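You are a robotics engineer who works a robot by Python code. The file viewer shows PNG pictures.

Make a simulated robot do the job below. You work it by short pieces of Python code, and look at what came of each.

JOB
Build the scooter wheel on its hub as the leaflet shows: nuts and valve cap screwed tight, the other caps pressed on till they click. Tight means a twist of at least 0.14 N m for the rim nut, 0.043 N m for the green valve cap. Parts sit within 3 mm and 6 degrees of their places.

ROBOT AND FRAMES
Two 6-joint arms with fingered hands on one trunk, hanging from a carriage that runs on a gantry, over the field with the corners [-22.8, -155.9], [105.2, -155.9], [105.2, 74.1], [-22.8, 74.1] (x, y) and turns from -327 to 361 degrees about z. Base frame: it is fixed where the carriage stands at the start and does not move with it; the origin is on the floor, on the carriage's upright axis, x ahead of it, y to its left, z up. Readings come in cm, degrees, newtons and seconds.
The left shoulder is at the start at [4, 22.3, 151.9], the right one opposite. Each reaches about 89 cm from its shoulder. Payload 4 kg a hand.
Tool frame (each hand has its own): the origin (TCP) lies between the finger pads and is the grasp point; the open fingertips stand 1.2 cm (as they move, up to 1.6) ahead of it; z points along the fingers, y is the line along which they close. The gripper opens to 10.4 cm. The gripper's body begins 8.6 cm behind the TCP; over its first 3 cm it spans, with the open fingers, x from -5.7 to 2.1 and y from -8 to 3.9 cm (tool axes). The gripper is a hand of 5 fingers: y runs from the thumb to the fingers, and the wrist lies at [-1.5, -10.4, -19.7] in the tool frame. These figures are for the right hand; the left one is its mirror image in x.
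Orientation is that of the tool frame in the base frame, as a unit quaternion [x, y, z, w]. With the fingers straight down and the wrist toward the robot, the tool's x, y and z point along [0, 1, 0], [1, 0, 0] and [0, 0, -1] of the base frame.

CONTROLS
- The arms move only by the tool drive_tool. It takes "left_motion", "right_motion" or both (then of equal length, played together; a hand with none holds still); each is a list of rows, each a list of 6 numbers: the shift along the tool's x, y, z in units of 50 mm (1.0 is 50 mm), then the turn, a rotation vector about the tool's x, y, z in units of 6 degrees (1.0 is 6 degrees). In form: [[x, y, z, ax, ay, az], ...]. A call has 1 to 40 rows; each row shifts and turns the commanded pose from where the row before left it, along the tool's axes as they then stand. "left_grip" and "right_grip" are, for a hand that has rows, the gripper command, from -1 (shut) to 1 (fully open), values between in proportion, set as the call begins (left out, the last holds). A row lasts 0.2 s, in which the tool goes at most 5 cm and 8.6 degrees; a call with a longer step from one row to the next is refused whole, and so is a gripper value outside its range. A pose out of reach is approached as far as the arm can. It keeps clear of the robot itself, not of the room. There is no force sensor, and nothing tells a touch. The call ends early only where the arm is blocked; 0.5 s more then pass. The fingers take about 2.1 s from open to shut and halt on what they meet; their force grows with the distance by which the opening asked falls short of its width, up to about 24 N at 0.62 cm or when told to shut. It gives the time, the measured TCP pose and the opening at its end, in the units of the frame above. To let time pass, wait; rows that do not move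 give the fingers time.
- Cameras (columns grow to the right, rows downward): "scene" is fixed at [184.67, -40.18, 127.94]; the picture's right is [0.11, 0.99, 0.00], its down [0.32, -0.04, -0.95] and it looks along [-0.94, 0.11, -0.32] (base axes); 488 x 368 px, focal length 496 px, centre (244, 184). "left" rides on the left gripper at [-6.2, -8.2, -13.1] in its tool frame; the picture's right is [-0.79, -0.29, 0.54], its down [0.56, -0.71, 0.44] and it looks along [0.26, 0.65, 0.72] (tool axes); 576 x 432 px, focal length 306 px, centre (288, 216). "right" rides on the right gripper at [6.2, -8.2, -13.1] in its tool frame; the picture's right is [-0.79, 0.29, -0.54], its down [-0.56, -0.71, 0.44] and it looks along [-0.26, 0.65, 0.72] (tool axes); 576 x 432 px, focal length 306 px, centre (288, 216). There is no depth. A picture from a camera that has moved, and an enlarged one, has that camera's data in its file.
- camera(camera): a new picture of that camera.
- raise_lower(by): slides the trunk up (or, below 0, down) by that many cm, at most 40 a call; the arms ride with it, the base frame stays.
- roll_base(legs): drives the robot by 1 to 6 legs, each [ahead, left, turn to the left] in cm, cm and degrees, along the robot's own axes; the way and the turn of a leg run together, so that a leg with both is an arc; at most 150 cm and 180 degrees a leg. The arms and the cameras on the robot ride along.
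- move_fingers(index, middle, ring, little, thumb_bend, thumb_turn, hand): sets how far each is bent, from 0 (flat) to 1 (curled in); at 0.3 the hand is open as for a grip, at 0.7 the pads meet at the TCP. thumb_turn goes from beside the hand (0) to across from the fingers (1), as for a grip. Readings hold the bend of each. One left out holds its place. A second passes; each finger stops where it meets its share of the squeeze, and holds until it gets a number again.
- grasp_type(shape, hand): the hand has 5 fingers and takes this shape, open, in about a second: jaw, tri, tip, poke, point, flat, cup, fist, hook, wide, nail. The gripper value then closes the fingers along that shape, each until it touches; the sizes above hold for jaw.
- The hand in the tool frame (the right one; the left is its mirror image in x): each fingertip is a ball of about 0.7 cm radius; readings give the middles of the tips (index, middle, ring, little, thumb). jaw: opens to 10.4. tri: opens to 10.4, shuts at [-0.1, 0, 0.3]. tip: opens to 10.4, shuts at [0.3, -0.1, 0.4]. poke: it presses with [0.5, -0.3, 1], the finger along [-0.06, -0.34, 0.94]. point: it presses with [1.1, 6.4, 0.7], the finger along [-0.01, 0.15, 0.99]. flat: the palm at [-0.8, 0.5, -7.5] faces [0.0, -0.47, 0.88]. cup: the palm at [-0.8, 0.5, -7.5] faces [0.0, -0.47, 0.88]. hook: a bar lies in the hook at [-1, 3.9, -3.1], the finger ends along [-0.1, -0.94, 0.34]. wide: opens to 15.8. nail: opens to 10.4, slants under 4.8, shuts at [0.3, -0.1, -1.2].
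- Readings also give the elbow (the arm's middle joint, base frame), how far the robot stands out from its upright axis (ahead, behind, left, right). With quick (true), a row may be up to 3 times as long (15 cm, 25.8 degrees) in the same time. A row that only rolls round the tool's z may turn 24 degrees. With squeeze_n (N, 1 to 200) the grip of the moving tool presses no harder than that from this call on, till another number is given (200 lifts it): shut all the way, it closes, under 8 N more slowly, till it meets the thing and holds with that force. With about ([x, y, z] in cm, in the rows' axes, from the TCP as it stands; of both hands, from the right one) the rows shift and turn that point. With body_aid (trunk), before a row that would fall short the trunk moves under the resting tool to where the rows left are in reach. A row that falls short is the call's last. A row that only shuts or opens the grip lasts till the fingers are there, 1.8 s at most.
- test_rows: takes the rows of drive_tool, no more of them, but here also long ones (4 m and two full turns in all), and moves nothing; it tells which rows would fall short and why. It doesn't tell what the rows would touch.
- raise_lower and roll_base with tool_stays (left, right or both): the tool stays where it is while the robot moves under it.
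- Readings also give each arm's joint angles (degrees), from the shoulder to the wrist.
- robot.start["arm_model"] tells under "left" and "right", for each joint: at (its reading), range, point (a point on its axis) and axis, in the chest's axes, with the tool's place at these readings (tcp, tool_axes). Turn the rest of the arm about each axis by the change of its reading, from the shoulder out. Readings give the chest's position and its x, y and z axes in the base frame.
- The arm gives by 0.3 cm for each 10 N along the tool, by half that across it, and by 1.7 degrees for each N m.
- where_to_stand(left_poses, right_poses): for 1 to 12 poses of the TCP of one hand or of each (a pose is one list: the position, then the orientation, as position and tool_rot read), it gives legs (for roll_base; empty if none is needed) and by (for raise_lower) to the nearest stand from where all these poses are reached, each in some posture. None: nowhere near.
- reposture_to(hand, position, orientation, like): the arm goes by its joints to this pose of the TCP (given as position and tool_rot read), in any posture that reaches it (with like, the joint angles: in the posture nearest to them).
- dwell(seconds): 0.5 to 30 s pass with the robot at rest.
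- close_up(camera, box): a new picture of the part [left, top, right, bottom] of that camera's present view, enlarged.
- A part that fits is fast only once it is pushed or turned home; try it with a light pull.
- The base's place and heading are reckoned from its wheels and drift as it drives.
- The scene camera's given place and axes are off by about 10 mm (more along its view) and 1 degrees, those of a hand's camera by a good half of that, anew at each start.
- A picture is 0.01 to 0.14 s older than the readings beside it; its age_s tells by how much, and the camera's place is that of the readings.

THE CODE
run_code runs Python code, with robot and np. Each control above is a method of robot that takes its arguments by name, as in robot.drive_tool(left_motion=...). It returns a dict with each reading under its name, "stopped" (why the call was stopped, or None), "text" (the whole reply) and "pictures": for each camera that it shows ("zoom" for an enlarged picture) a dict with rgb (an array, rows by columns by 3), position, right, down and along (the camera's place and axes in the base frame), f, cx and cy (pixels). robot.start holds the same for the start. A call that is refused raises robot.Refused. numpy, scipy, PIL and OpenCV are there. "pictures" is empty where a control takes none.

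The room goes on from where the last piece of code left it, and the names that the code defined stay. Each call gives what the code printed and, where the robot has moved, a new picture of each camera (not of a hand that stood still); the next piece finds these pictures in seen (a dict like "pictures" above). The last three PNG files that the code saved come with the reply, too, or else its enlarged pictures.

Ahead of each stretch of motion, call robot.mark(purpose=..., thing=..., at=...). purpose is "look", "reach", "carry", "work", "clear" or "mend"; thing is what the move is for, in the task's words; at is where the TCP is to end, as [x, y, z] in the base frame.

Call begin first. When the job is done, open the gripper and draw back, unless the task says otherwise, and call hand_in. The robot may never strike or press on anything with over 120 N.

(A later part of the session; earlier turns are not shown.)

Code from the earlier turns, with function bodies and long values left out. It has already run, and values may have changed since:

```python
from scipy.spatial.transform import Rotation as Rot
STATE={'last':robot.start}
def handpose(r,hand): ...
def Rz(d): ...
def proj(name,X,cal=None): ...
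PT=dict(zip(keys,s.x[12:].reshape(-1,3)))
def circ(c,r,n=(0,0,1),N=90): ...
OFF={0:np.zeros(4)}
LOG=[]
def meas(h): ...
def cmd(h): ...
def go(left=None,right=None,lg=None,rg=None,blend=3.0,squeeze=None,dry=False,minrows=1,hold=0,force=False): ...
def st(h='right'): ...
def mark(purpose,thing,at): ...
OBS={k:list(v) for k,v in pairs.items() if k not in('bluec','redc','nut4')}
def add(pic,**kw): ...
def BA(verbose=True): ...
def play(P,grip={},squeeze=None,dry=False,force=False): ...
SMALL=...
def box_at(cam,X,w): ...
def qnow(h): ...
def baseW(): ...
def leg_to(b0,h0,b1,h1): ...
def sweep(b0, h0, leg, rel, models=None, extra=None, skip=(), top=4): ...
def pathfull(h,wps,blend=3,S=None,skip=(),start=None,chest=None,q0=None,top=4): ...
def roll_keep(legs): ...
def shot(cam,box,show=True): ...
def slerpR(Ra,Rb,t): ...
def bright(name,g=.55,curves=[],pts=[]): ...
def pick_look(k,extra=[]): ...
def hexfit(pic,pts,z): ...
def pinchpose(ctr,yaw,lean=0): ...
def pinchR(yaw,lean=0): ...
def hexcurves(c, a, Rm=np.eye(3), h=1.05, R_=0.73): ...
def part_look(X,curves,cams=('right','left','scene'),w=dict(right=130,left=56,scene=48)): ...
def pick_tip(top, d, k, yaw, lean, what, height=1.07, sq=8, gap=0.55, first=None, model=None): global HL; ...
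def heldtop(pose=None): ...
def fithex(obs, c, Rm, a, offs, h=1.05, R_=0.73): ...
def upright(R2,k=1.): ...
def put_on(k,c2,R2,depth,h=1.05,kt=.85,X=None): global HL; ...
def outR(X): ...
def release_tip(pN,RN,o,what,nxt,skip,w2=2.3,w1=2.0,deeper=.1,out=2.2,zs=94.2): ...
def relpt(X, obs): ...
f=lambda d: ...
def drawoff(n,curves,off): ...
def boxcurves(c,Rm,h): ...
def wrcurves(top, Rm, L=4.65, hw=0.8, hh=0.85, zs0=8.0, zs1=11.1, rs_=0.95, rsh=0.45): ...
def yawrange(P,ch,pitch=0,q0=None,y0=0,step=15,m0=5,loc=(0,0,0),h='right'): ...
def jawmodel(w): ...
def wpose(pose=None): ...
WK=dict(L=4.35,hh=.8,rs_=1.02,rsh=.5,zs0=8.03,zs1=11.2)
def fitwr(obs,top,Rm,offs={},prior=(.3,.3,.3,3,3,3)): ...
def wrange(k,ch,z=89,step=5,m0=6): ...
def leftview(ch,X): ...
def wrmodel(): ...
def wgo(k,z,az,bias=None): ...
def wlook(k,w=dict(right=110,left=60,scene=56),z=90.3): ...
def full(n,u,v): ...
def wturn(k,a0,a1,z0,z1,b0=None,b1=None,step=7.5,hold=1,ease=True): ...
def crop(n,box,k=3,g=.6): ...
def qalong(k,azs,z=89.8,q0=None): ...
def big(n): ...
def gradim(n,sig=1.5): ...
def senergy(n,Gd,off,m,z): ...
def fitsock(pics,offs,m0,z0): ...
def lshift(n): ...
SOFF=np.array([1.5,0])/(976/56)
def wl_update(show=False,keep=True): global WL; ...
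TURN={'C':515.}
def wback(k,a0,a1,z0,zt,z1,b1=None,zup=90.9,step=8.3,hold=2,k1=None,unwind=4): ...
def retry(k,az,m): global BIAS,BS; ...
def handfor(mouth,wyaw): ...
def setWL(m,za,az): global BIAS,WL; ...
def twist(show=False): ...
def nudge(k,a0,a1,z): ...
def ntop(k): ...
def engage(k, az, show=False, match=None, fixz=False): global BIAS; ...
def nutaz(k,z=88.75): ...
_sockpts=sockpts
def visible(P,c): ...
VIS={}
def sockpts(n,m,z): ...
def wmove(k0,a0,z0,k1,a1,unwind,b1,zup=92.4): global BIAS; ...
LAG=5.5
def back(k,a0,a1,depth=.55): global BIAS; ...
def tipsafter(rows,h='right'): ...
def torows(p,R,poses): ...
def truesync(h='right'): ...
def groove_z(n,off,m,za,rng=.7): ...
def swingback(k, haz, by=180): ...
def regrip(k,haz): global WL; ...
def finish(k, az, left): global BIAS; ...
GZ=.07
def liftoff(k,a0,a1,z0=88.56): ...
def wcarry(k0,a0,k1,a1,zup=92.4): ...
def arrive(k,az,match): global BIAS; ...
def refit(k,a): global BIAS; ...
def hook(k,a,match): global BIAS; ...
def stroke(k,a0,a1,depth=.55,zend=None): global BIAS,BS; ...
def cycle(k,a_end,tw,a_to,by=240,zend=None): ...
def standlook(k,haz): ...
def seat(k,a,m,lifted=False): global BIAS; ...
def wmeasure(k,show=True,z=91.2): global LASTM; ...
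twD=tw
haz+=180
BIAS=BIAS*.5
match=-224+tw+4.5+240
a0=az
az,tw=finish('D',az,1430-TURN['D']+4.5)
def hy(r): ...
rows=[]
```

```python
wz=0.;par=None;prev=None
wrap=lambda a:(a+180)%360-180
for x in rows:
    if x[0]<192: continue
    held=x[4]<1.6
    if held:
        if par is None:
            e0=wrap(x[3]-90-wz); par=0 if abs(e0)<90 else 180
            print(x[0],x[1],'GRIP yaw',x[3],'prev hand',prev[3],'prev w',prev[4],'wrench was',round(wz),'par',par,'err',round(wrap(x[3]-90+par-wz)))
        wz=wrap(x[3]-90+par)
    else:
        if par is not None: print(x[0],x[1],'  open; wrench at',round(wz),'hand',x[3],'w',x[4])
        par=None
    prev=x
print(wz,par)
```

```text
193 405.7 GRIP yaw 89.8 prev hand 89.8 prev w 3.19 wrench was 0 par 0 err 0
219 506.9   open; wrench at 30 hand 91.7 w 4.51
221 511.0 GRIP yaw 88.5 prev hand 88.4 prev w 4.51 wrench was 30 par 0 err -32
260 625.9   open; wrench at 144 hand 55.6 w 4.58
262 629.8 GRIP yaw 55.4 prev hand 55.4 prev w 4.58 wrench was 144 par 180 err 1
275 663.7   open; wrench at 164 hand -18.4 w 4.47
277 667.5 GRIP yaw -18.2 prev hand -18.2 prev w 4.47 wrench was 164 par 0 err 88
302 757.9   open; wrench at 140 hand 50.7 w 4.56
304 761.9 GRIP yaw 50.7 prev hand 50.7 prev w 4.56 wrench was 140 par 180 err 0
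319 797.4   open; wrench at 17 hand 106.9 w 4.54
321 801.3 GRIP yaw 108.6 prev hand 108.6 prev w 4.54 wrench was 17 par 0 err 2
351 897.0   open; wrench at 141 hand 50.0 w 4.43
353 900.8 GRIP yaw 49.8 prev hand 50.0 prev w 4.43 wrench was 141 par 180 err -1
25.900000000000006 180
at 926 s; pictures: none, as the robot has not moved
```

```python
for x in rows:
    if 208<=x[0]<=222 or 262<=x[0]<=278: print(x)
```

```text
(208, 466.3, array([ 62.1, -34.8, 101.9]), np.float64(119.8), 0.76)
(209, 467.5, array([ 62. , -34.6, 101.4]), np.float64(119.8), 0.77)
(210, 474.7, array([ 62.7, -35.2, 101. ]), np.float64(-125.9), 0.68)
(211, 482.3, array([ 62.2, -34.5, 101.9]), np.float64(119.7), 0.72)
(212, 483.5, array([ 62. , -34.7, 101.3]), np.float64(119.7), 0.72)
(213, 490.8, array([ 62.7, -35.2, 101.1]), np.float64(-126.3), 0.72)
(214, 498.2, array([ 61.8, -34.8, 101.9]), np.float64(120.0), 0.72)
(215, 499.2, array([ 61.8, -35. , 101.6]), np.float64(119.9), 0.71)
(216, 500.1, array([ 62. , -34.8, 101.9]), np.float64(119.9), 0.71)
(217, 501.0, array([ 62. , -34.8, 100.7]), np.float64(119.8), 0.71)
(218, 502.5, array([ 62. , -34.8, 101.5]), np.float64(120.3), 0.18)
(219, 506.9, array([ 62. , -34.6, 101.8]), np.float64(91.7), 4.51)
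(220, 508.1, array([ 62.1, -34.6,  99.7]), np.float64(88.4), 4.51)
(221, 511.0, array([ 62.3, -34.7,  99.9]), np.float64(88.5), 0.97)
(222, 511.7, array([ 62. , -34.5, 100.2]), np.float64(88.4), 0.75)
(262, 629.8, array([ 68.6, -27.9,  99.8]), np.float64(55.4), 1.07)
(263, 635.4, array([ 69.6, -28.7, 100.2]), np.float64(-121.7), 1.03)
(264, 642.8, array([ 68.4, -28.4, 101.4]), np.float64(122.8), 1.1)
(265, 644.0, array([ 68.5, -28.7, 100.8]), np.float64(122.2), 1.09)
(266, 644.7, array([ 68.3, -28.6, 101.3]), np.float64(122.0), 1.09)
(267, 646.0, array([ 68.5, -28.7, 100.6]), np.float64(122.2), 1.09)
(268, 646.8, array([ 68.5, -28.3, 100.3]), np.float64(122.3), 1.08)
(269, 650.2, array([ 69. , -27.6, 100.4]), np.float64(20.4), 1.04)
(270, 651.3, array([ 69.4, -27.7, 100.3]), np.float64(0.5), 1.05)
(271, 652.6, array([ 69.5, -27.9, 100.3]), np.float64(-19.1), 1.0)
(272, 653.7, array([ 69.6, -28. , 100.3]), np.float64(-33.4), 0.94)
(273, 654.6, array([ 69.4, -28. , 100.4]), np.float64(-41.1), 0.96)
(274, 659.5, array([ 62. , -27.8, 102.3]), np.float64(74.2), 0.03)
(275, 663.7, array([ 69.4, -27.9, 102.7]), np.float64(-18.4), 4.47)
(276, 665.0, array([ 69.3, -27.9,  99.9]), np.float64(-18.2), 4.47)
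(277, 667.5, array([ 69.3, -27.9,  99.9]), np.float64(-18.2), 0.59)
(278, 669.1, array([ 69.4, -27.8, 102.1]), np.float64(-20.9), 0.58)
at 926 s; pictures: none, as the robot has not moved
```

```python
mark('work','wrench',wgo('D',88.6,az+21)[0])
play({'right':[wgo('D',z,az+d) for z,d in((88.95,6),(88.95,13),(88.9,19),(88.7,21),(88.6,21))]}); st('right')
tw=twist(); print('twist',tw,'handle',az+21+tw)
m,za,_,_=wmeasure('D')
```

```text
right t 927.0 pos [ 69.72 -34.48 100.4 ] err [ 0.04 -0.01  0.36] roterr [ 0.   -0.03  0.49] w 1.01 bend [0.65, 0.67, 0.69, 0.67, 0.66, 0.99] 
  tips [[0.71, 1.34, 0.42], [-1.03, 1.29, 0.36], [-2.73, 1.09, -0.15], [-4.57, 1.26, -1.28], [0.42, -1.41, 0.3]] q [-31.7, 15.0, 0.0, 105.9, -21.9, -52.6, 65.4]
twist 1.5 edge shifts [0.23 0.14] each [2.5 1.5]
twist 1.5 handle -138.50000000000009
D mouth-stud [ 0.06 -0.02] z 88.98 (edges 89.01 groove [-0.04 -0.01] ) tilt [ 3.4 -0.3] | by readings [ 0.11 -0.04 88.98]
at 927 s; pictures: scene, right, wm.png
```

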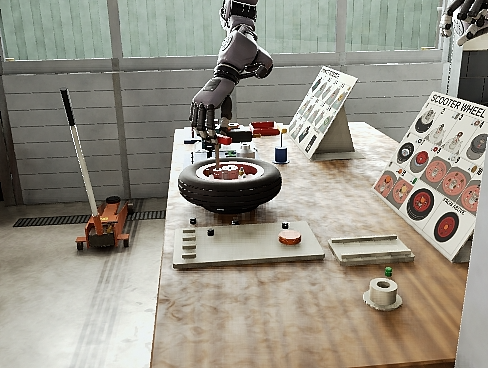

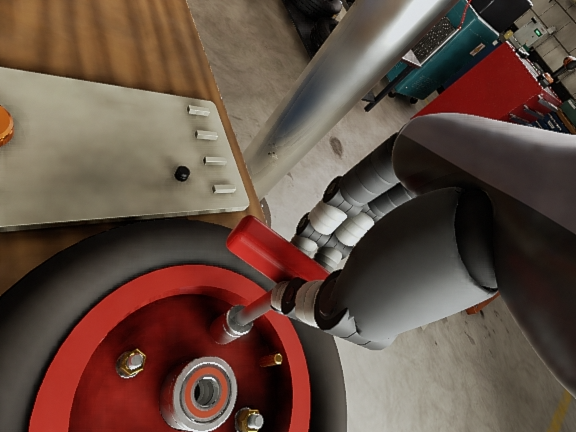

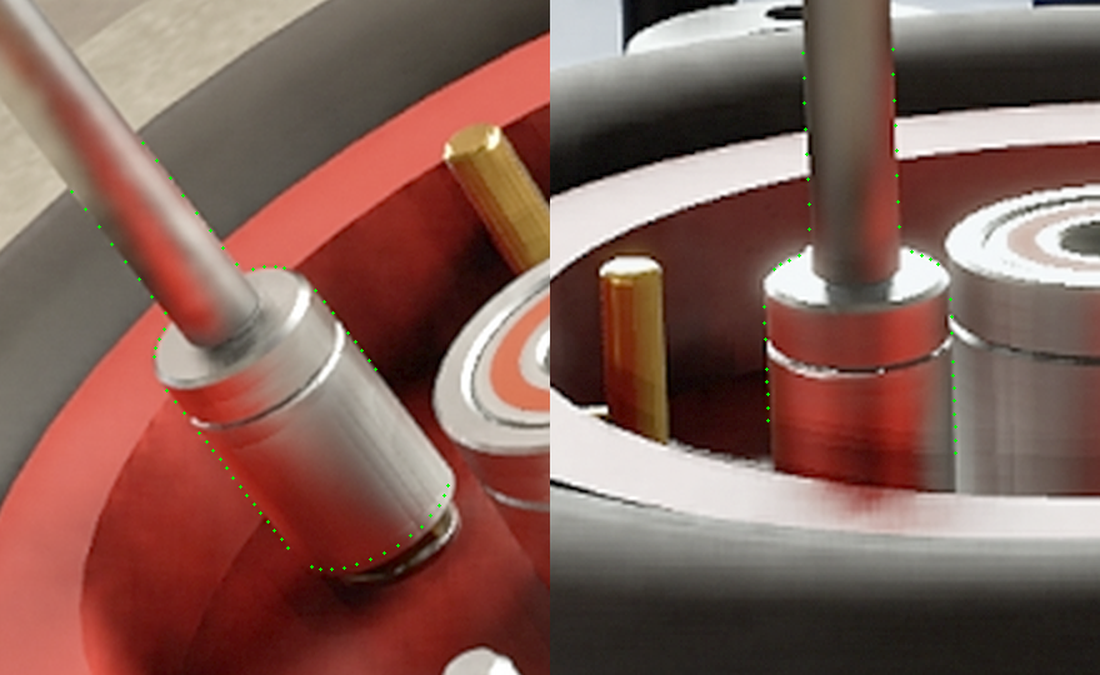

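```python
setWL(m,za,-138.5); BIAS=np.zeros(3)
pc,Rc=cmd('right'); p1,R1=wgo('D',89.0,-134.5)
print(p1-pc,np.degrees(Rot.from_matrix(R1@Rc.T).as_rotvec()))
go(right=[(p1,R1,.4)],hold=1); st('right')
tw=twist(); m,za,_,_=wmeasure('D')
```

```text
WL [-0.14  0.09  0.19] [-0.61 -0.52 11.44] BIAS [ 0.04 -0.02  0.36]
[-0.66  0.04  0.42] [-0.14 -3.45  4.49]
right t 929.1 pos [ 68.97 -34.46 100.49] err [-0.05 -0.03  0.02] roterr [-0.04  0.24 -0.05] w 1.0 bend [0.65, 0.66, 0.67, 0.67, 0.66, 1.0] 
  tips [[0.71, 1.34, 0.42], [-1.03, 1.29, 0.36], [-2.69, 1.34, -0.22], [-4.57, 1.26, -1.28], [0.08, -1.31, 0.33]] q [-35.6, 16.8, 0.0, 106.2, -23.5, -45.1, 67.6]
twist 2.0 edge shifts [-0.03 -0.15] each [2.5 2. ]
D mouth-stud [ 0.07 -0.05] z 89.06 (edges 89.03 groove [0.02 0.04] ) tilt [-0.6 -0.2] | by readings [-0.1  -0.04 89.02]
at 929 s; pictures: scene, right, wm.png
```

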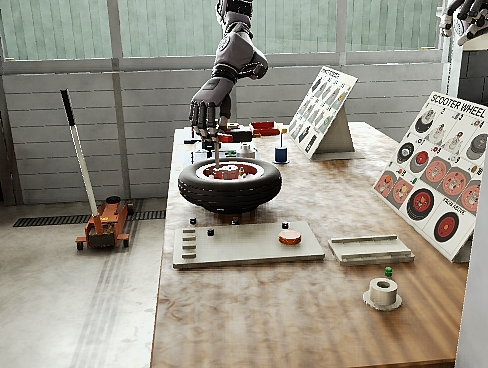

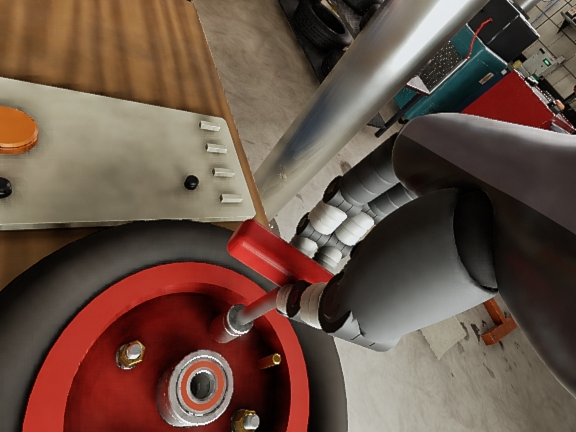

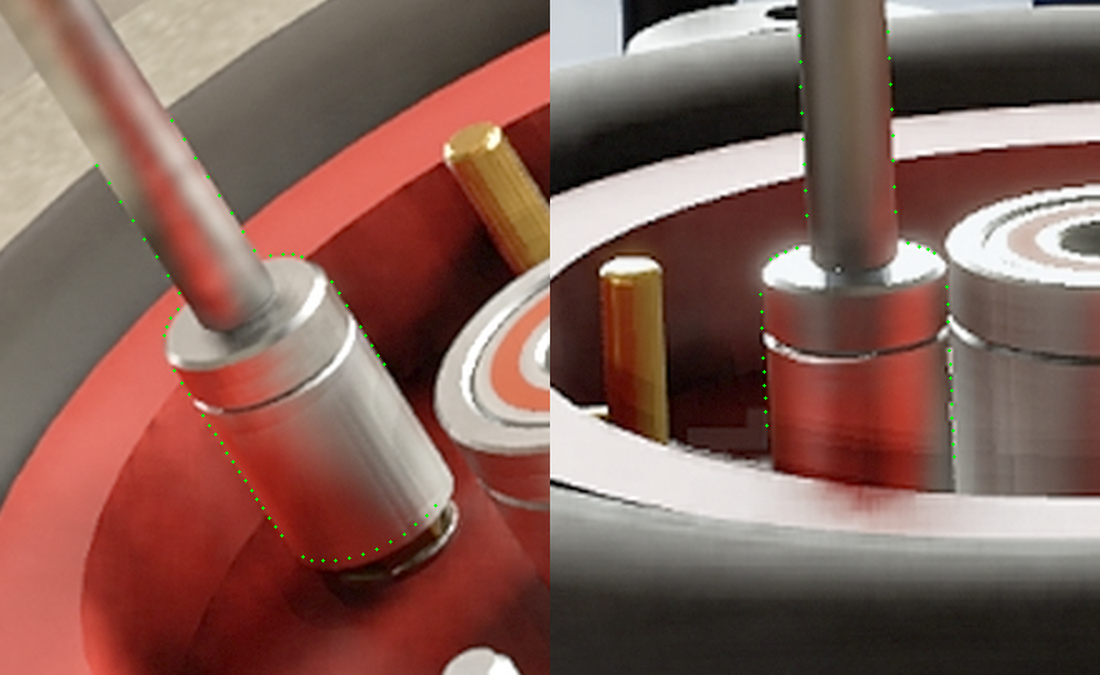

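```python
mark('clear','wrench',wgo('D',90.9,-134.5)[0])
play({'right':[wgo('D',z,-134.5) for z in (89.15,89.45,89.85,90.3,90.75,91.1)]}); st('right')
m,za,_,_=wmeasure('D')
```

```text
right t 930.6 pos [ 68.97 -34.35 102.75] err [-0.05  0.08  0.18] roterr [-0.04  0.24 -0.05] w 1.01 bend [0.65, 0.65, 0.64, 0.67, 0.66, 1.0] 
  tips [[0.71, 1.34, 0.42], [-0.96, 1.34, 0.41], [-2.74, 1.48, -0.16], [-4.57, 1.26, -1.28], [-0.08, -1.36, 0.28]] q [-37.1, 18.3, 0.0, 111.2, -21.7, -48.7, 66.9]
D mouth-stud [0.03 0.21] z 91.29 (edges 91.2 groove [0.07 0.11] ) tilt [-0.8 -1.8] | by readings [-0.1   0.07 91.28]
at 931 s; pictures: scene, right, wm.png
```

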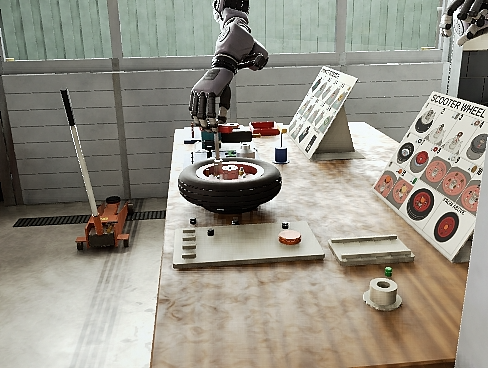

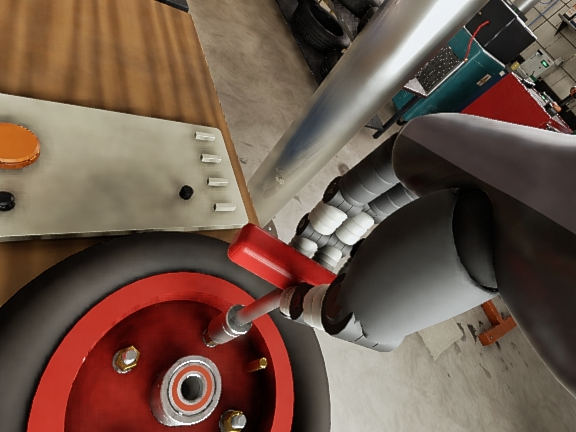

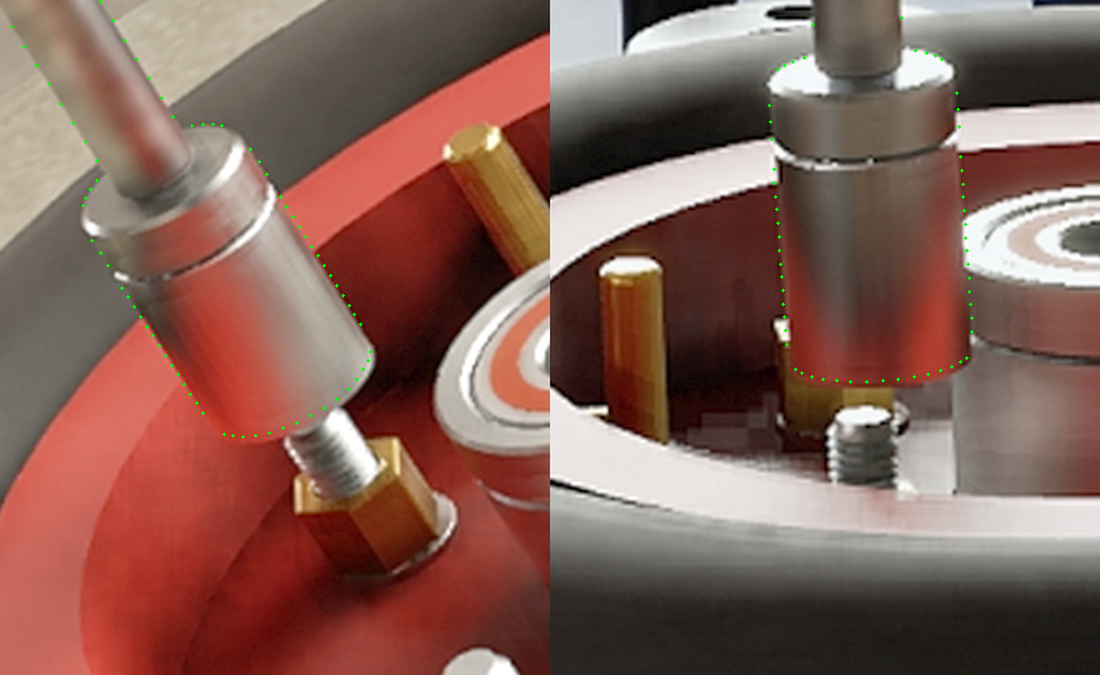

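```python
for k in 'ABCD': SMALL['n'+k]=(SMALL['n'+k][0],.75,89.65)
setWL(m,za,-132.5); BIAS=np.zeros(3)
b0,h0=baseW(); print(b0,h0)
WS=np.array([115.27,-9.85]); print(PT['wstand'])
Wb,Wh=np.array([70,0,b0[2]]),15.
relm=Rz(-Wh)[:2,:2]@(WS-Wb[:2]); print(relm)
mW=np.r_[b0[:2]+Rz(h0)[:2,:2]@relm,93.0]
pT,RT=handfor(mW,h0-Wh); print(pT,np.degrees(np.arctan2(RT[1,1],RT[0,1])))
pc,Rc=cmd('right')
Wr=[(pc+[0,0,2.6],slerpR(Rc,RT,.08),1.5),(np.r_[(pc[:2]+pT[:2])/2,pc[2]+3],slerpR(Rc,RT,.55),4),(pT,RT,4)]
Q=pathfull('right',Wr,[1.2,4,1],wrmodel(),skip=('studs',),top=6); print(Q[-1])
leg=leg_to(b0,h0,Wb,Wh); print(leg)
C0=Rz(h0); pl,Rl=cmd('left')
rel={'right':(C0.T@(pT-b0),C0.T@RT,Q[-1]),'left':(C0.T@(pl-b0),C0.T@Rl,qnow('left'))}
print(sweep(b0,h0,leg,rel,{'right':wrmodel()},top=6))
```

```text
WL [-0.38  0.11  0.21] [-0.44 -0.57 11.47] BIAS [-0.1   0.07  0.18]
[ 41.59   6.4  157.89] 0.3332517502728972
[115.28  -9.84  84.92]
[ 41.18 -21.23]
[ 82.49 -14.63 104.48] 77.66931425640352
right rows 19 ikerr 0 qmin [-41.  11. 100. -21. -90. -71.] qmax [  2.  26. 120.  51. -41.  66.] [(1.57, 'socket', 'post'), (1.79, 'socket', 'nD'), (1.94, 'socket', 'red'), (2.67, 'socket', 'tyre'), (5.31, 'socket', 'nA'), (7.44, 'shaft', 'tyre')]
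[  1.67  10.58  99.97  49.8  -89.74 -71.41]
[27.38, -10.16, 14.67]
[(8.08, 'right', 'socket', 'wstand'), (9.29, 'right', 'socket', 'rails'), (9.29, 'right', 'wrist', 'cabinet'), (9.57, 'right', 'forearm', 'cabinet'), (9.57, 'right', 'socket', 'orange'), (10.05, 'right', 'socket', 'cap1')]
at 931 s; pictures: none, as the robot has not moved
```

```python
mark('carry','wrench',np.r_[WS,94.0])
go(right=Wr,blend=[1.2,4,1]); st('right')
r=roll_keep([leg]); print(r['stopped']); truesync('right'); st('right'); print(baseW())
top,Rm=wpose(meas('right')); print(top,top-Rm[:,2]*11.28)
```

```text
right t 934.9 pos [ 82.4 -14.7 104.6] err [-0.09 -0.07  0.12] roterr [ 0.32  0.17 -0.01] w 1.0 bend [0.65, 0.65, 0.65, 0.67, 0.66, 1.0] 
  tips [[0.71, 1.34, 0.42], [-0.96, 1.34, 0.41], [-2.73, 1.49, 0.03], [-4.57, 1.26, -1.28], [-0.08, -1.36, 0.28]] q [1.6, 11.1, 0.0, 100.1, 50.6, -89.8, -71.1]
base [69.58, -0.24, 14.8] chest [69.66, -0.03, 157.87]
None
true - tracked [-0.01  0.02  0.14] [ 0.13 -0.15  0.01]
right t 937.1 pos [114.59 -10.39 104.53] err [-0.04 -0.09 -0.09] roterr [ 0.08  0.04 -0.07] w 1.0 bend [0.65, 0.65, 0.65, 0.67, 0.66, 1.0] 
  tips [[0.71, 1.34, 0.42], [-0.96, 1.34, 0.41], [-2.73, 1.49, 0.03], [-4.57, 1.26, -1.28], [-0.08, -1.36, 0.28]] q [1.5, 11.0, 0.0, 100.3, 50.3, -89.5, -71.3]
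(array([ 69.71,   0.01, 157.87]), np.float64(14.810498800592928))
[114.97 -10.25 104.33] [114.99 -10.21  93.05]
at 937 s; pictures: scene, right, left
```

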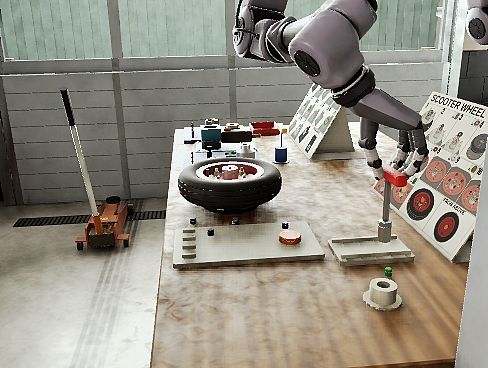

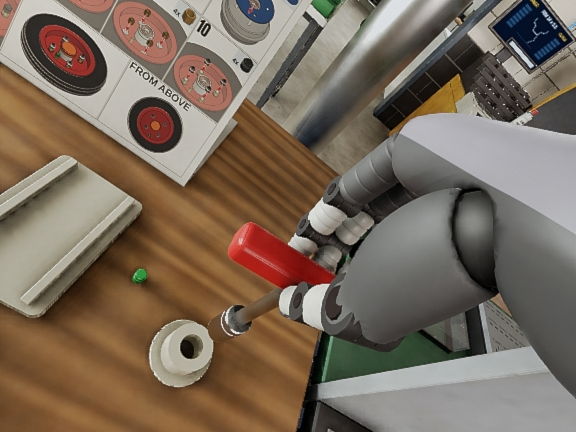

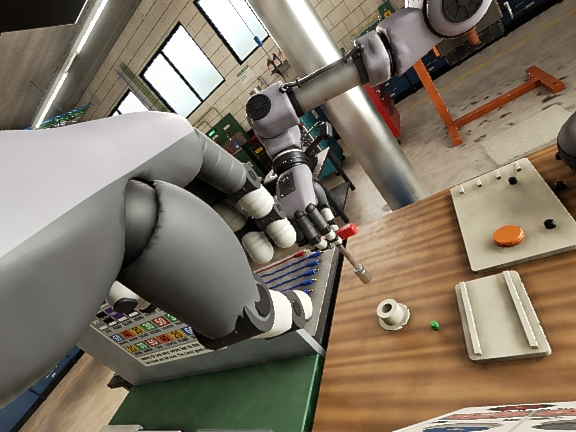

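```python
Xs=PT['wstand']; Xm=(PT['wstand']+PT['green'])/2
nr=shot('right',box_at('right',Xm,180),False); nl=shot('left',box_at('left',Xm,110),False)
for n in (nr,nl):
    bright(n,.8,[circ(Xs,1.1,(0,0,1)),circ(PT['green'],.55,(0,0,1))]); print(n,proj(n,Xs),proj(n,PT['green']))
print(OBS['wstand'],OBS['green'],PT['green'],STATE['stand'])
```

```text
Rx587 [747.25 668.48] [426.55 205.18]
Lx588 [324.95 375.29] [810.67 534.42]
[('a3', 355, 574), ('s3', 512, 500), ('r4', 200, 43), ('Rx190', 497, 550), ('Lx191', 502, 599), ('Lx204', 153, 715)] [('s3', 551, 391), ('r3', 860, 43), ('n2', 716, 218), ('Lx5', 812, 94), ('Lx14', 659, 105), ('Rx16', 843, 353), ('Rx49', 1061, 611), ('Lx51', 854, 795), ('Rx97', 855, 159), ('Rx164', 508, 528), ('Rx190', 193, 134), ('Lx191', 907, 733), ('Lx204', 384, 793)] [107.28  -5.6   83.33] 19
at 937 s; pictures: Rx587.png, Lx588.png
```

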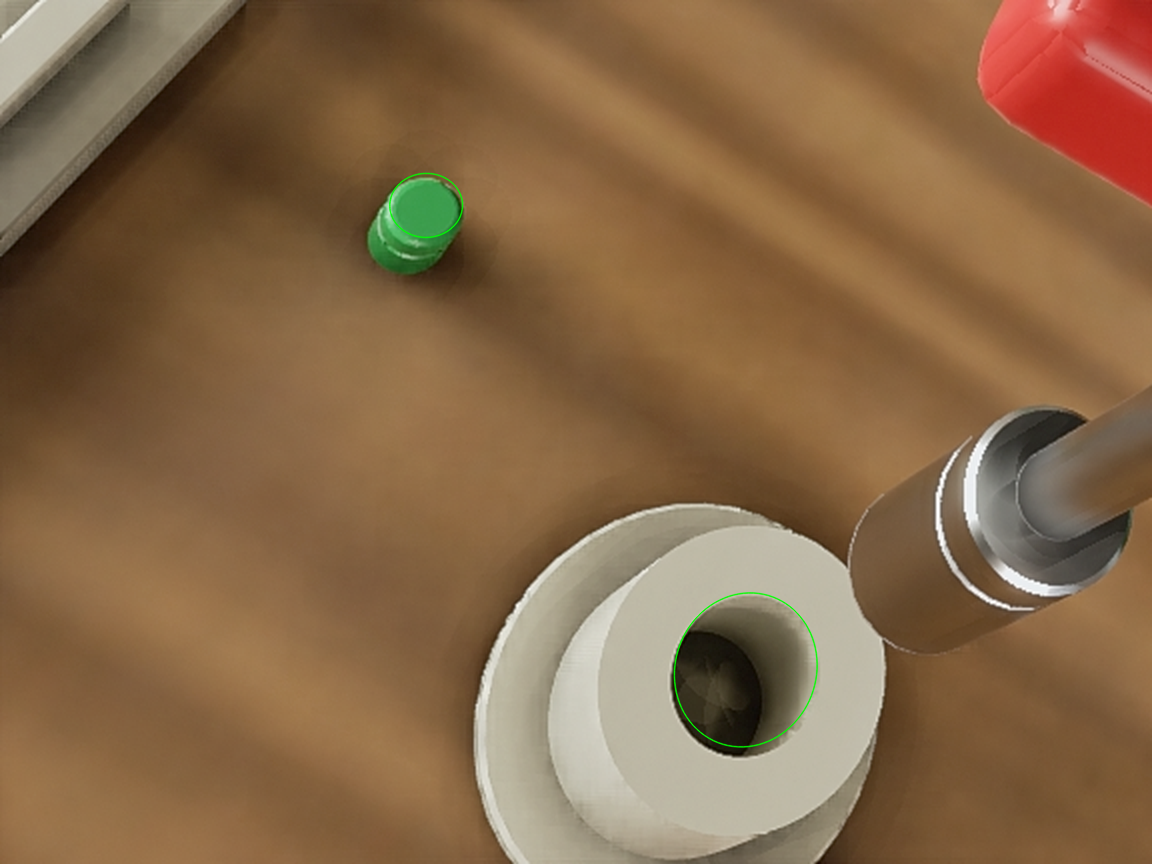

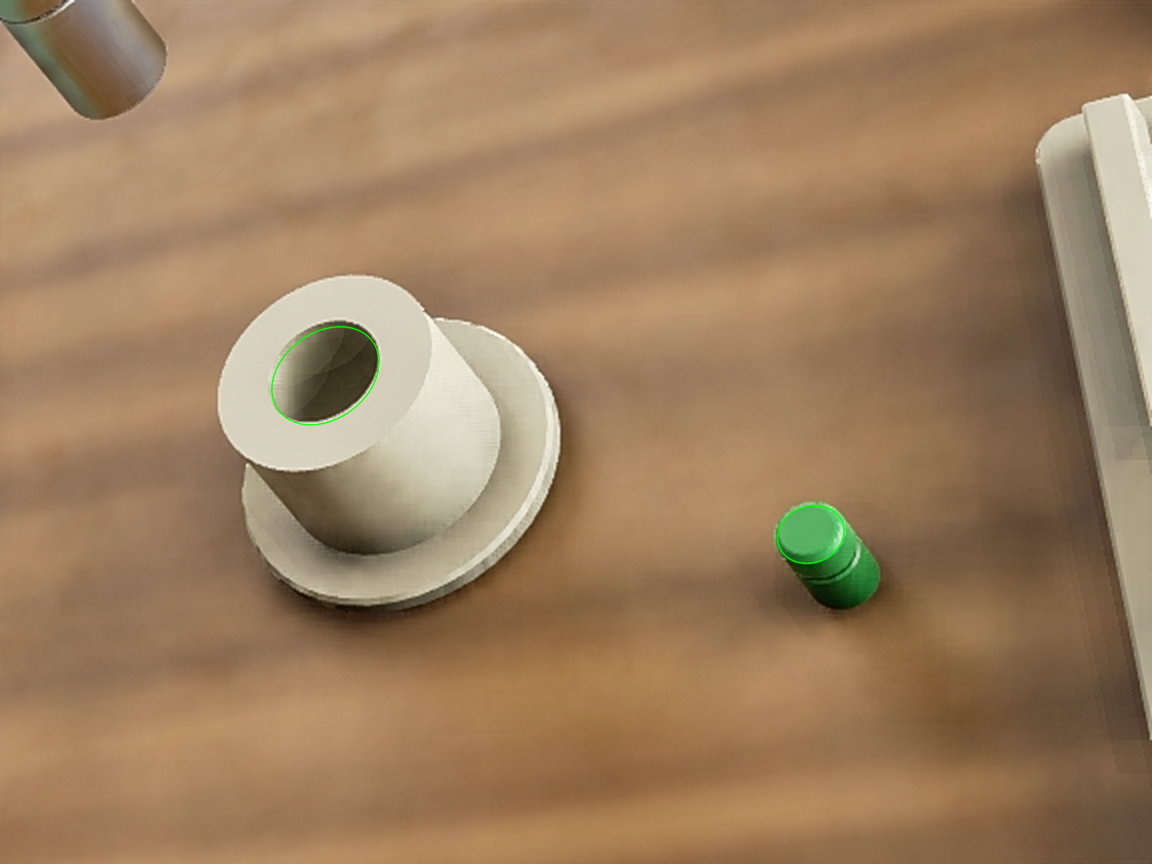

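```python
add(nr,wstand=(744,675),green=(425,208)); add(nl,wstand=(325,372),green=(810,533)); BA(False); print(PT['wstand'],PT['green'],OFF[19]); print(WK)
print(SOFF,GZ)
```

```text
tip b2 [-0.05, -2.72, 0.27] [ 0.11 -0.1 ]
[115.29  -9.84  84.92] [107.27  -5.6   83.33] [ 0.05  0.01 -0.    0.12]
{'L': 4.35, 'hh': 0.8, 'rs_': 1.05, 'rsh': 0.5, 'zs0': 8.03, 'zs1': 11.28}
[0.09 0.  ] 0.07
at 937 s; pictures: none, as the robot has not moved
```

```python
WS=PT['wstand'][:2].copy()
pT,RT=handfor(np.r_[WS,85.45],0)
go(right=[(pT+[0,0,2],RT,2.5),(pT,RT,1)],blend=1,hold=1); st('right')
def standm():
    top,Rm=wpose(meas('right')); m0=top-Rm[:,2]*11.28; X=np.r_[WS,86]
    N=[shot('left',box_at('left',X,64),False),shot('scene',box_at('scene',X,64),False),shot('right',box_at('right',X,110),False)]
    for n in N:
        bright(n,.8,[circ(PT['wstand'],1.12,(0,0,1)),circ(PT['wstand'],2.2,(0,0,1)),circ(m0,1.05,Rm[:,2]),circ(m0+Rm[:,2]*2.52,1.05,Rm[:,2])])
    print(N,m0-PT['wstand']); return N,m0,Rm
N,m0,Rm=standm()
```

```text
right t 938.5 pos [114.95 -10.13  96.84] err [ 0.04 -0.15 -0.09] roterr [ 0.2  -0.11  0.07] w 1.0 bend [0.65, 0.65, 0.65, 0.67, 0.66, 1.0] 
  tips [[0.71, 1.34, 0.42], [-0.96, 1.34, 0.41], [-2.73, 1.49, 0.03], [-4.57, 1.26, -1.28], [-0.08, -1.36, 0.28]] q [4.1, 8.6, 0.0, 83.5, 48.8, -80.8, -82.4]
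['Lx589', 'Sx590', 'Rx591'] [ 0.06 -0.1   0.44]
at 938 s; pictures: scene, right, Lx589.png, Sx590.png, Rx591.png
```

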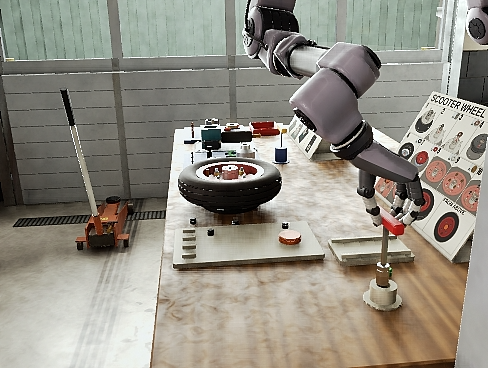

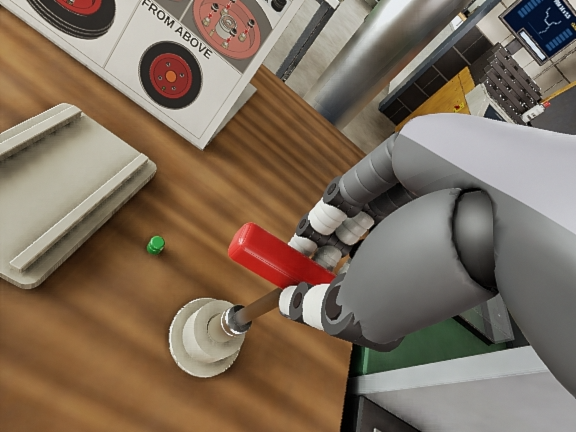

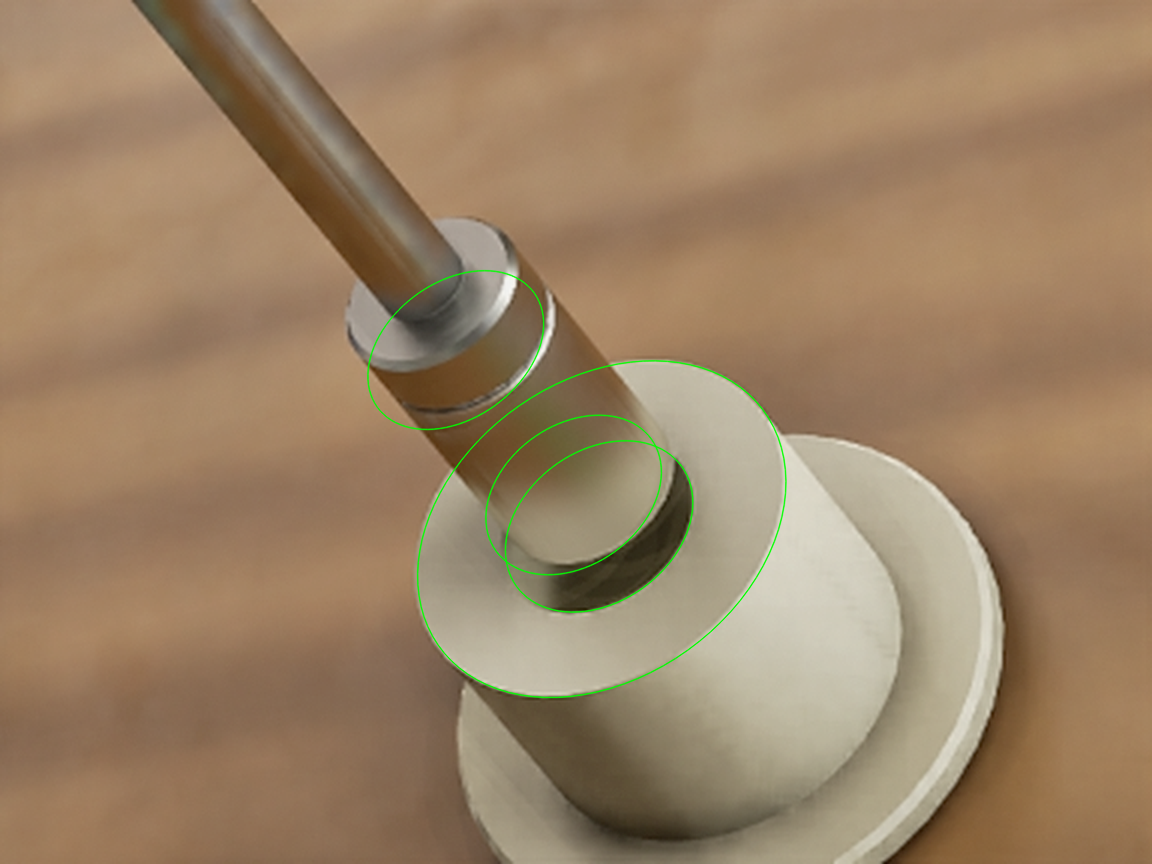

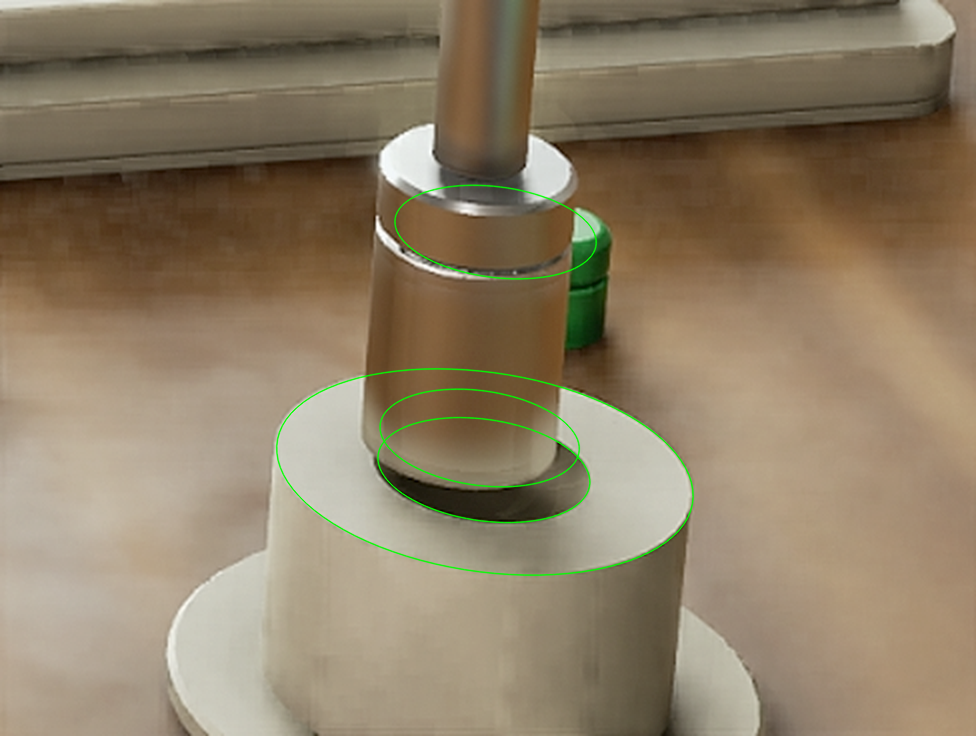

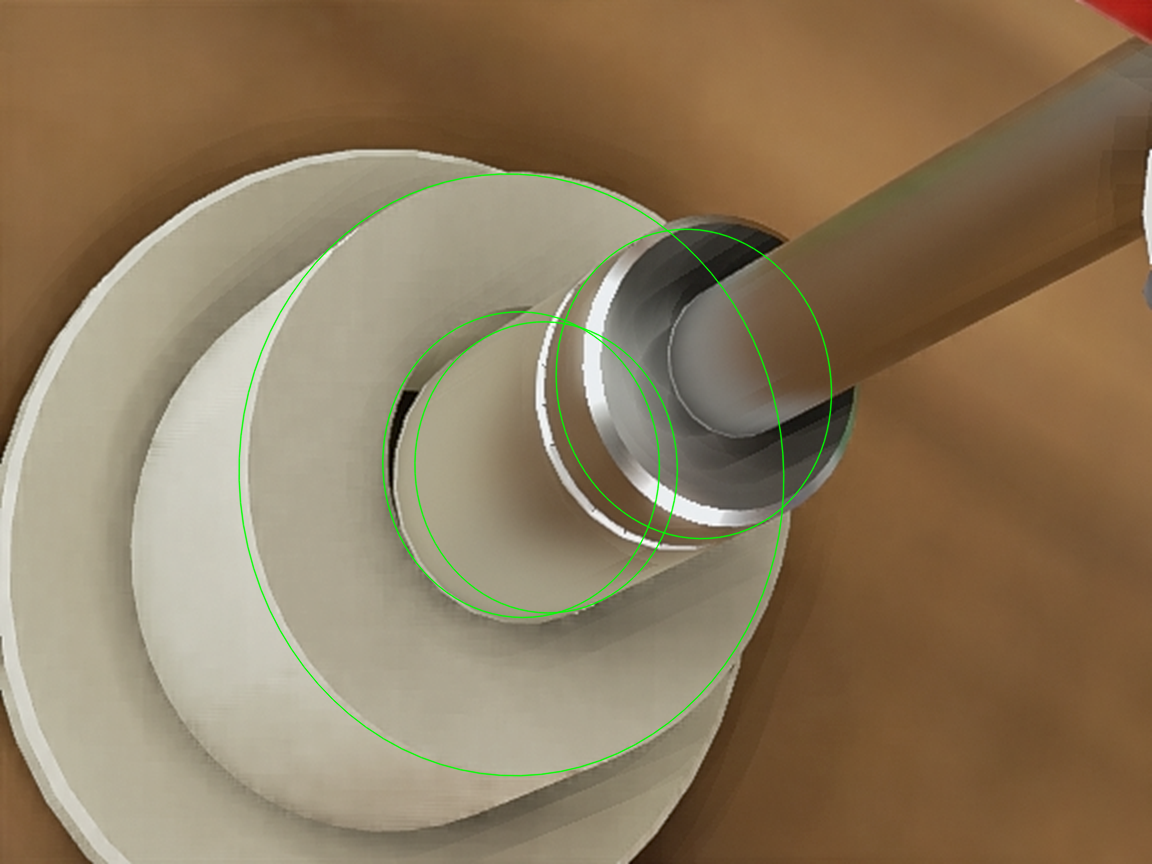

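```python
def standfit(N,m0,Rm):
    offs={n:np.zeros(2) for n in N}
    for n in N: VIS[n]=np.ones(len(_sockpts(n,m0,Rm[:,2])[0])+9,bool)
    m,za=fitsock(N[:2],offs,m0,Rm[:,2]); g=[groove_z(n,offs[n],m,za,.6)-GZ for n in N[:2]]
    print((m-PT['wstand']).round(2),np.degrees(za[:2]).round(1),np.round(g,2))
    for n in N: bright(n,.8,[circ(PT['wstand'],1.12,(0,0,1)),circ(m,1.05,za),circ(m+za*2.52,1.05,za)])
    return m,za
m,za=standfit(N,m0+[-.1,-.2,0],Rm)
```

```text
[-0.06 -0.28  0.34] [ 0.4 -0.7] [0.03 0.07]
at 938 s; pictures: Lx589.png, Sx590.png, Rx591.png
```

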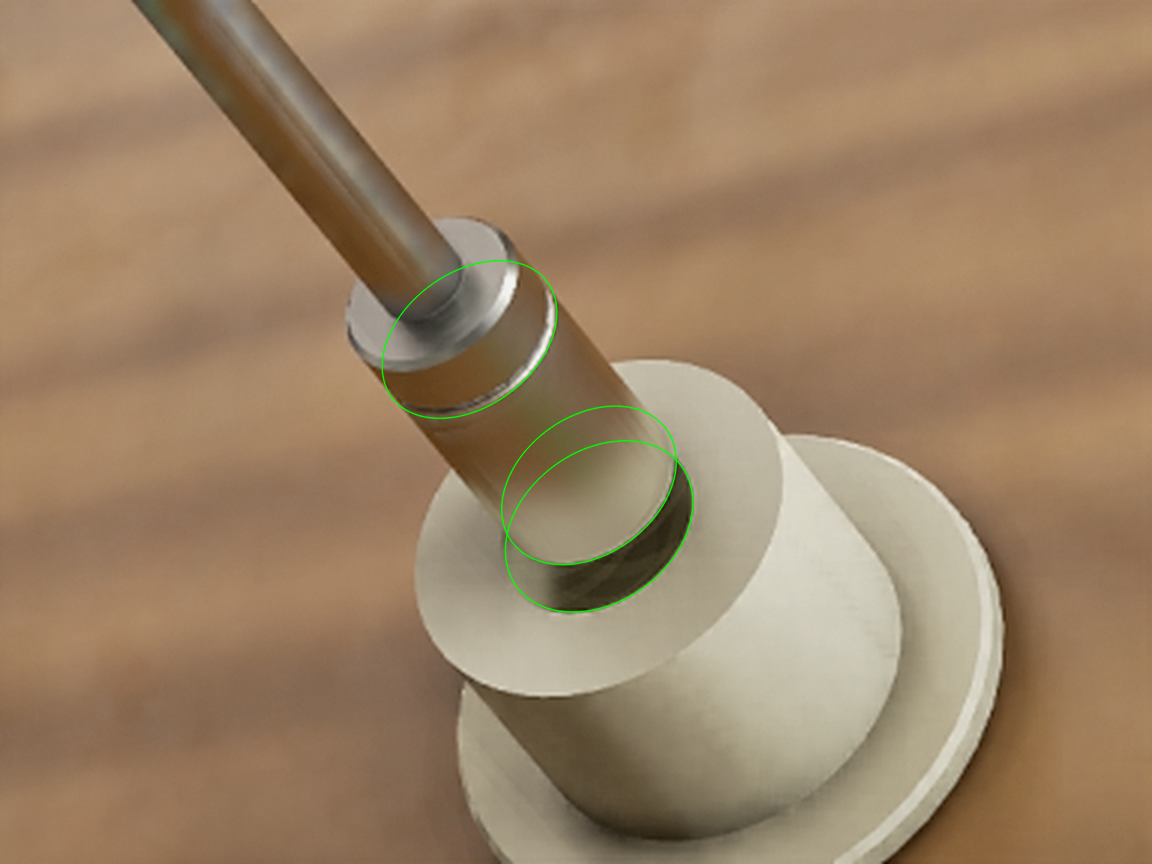

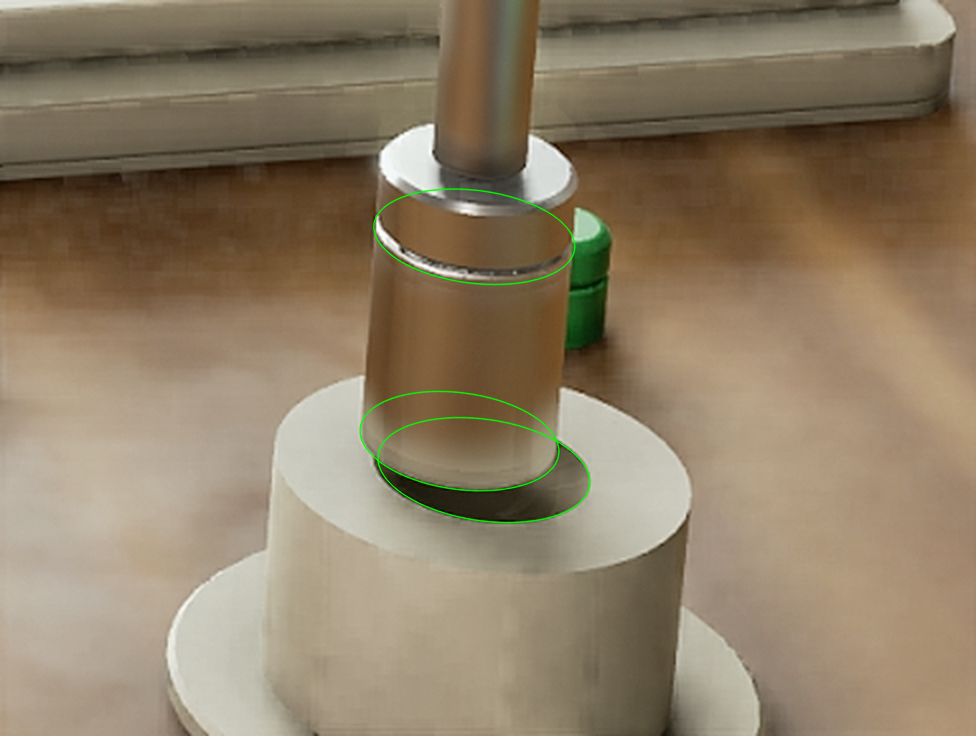

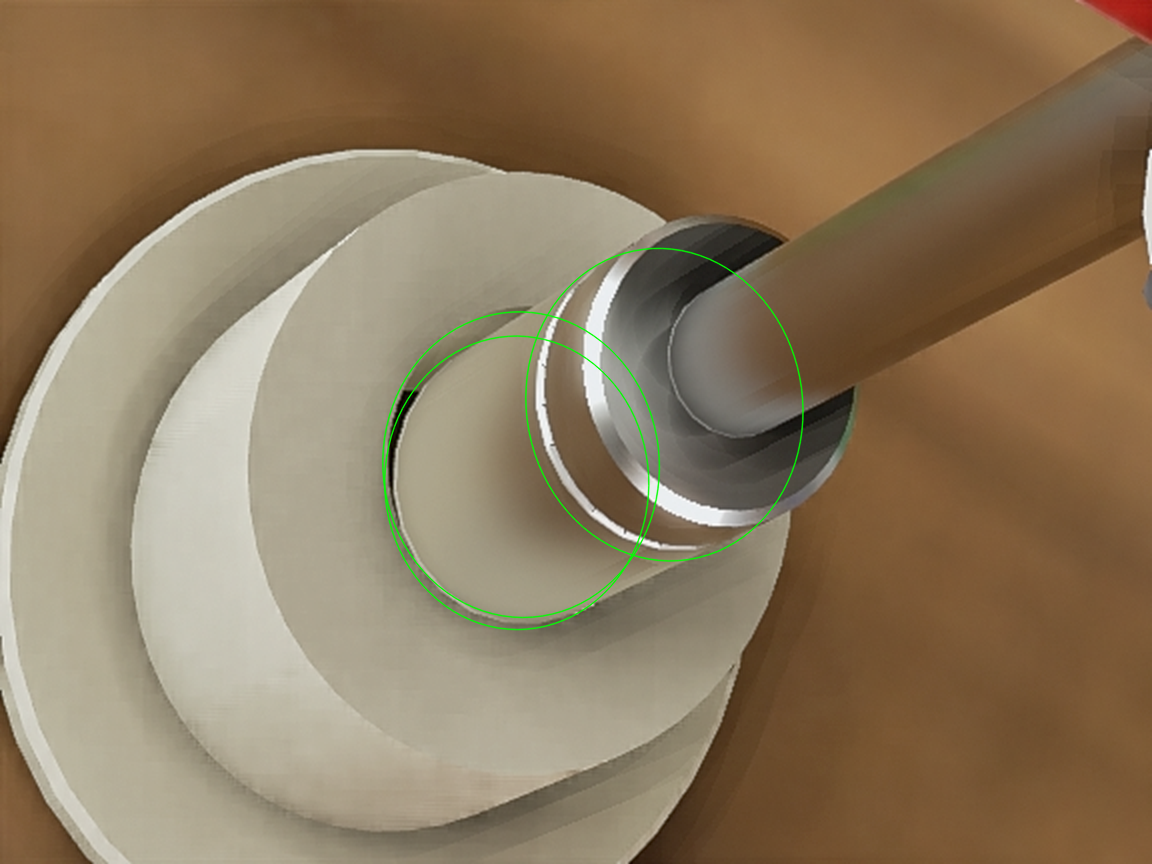

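```python
pc,Rc=cmd('right'); d=np.array([.04,.22,0])
play({'right':[(pc+d*.6,Rc),(pc+d+[0,0,-.1],Rc),(pc+d+[0,0,-.25],Rc),(pc+d+[0,0,-.45],Rc),(pc+d+[0,0,-.65],Rc),(pc+d+[0,0,-.7],Rc)]}); st('right')
N,m0,Rm=standm(); m,za=standfit(N,m0+[-.12,-.18,-.1],Rm)
```

```text
right t 939.9 pos [114.76  -9.83  96.15] err [-0.19 -0.07 -0.08] roterr [ 0.2  -0.11  0.07] w 1.0 bend [0.65, 0.65, 0.65, 0.67, 0.66, 1.0] 
  tips [[0.71, 1.34, 0.42], [-0.96, 1.34, 0.41], [-2.73, 1.49, 0.03], [-4.57, 1.26, -1.28], [-0.08, -1.36, 0.28]] q [4.7, 8.0, 0.0, 81.7, 48.4, -79.9, -83.4]
['Lx592', 'Sx593', 'Rx594'] [-0.13  0.19 -0.25]
[-0.    0.02 -0.08] [ 0.4 -0.9] [-0.27 -0.23]
at 940 s; pictures: scene, right, Lx592.png, Sx593.png, Rx594.png
```

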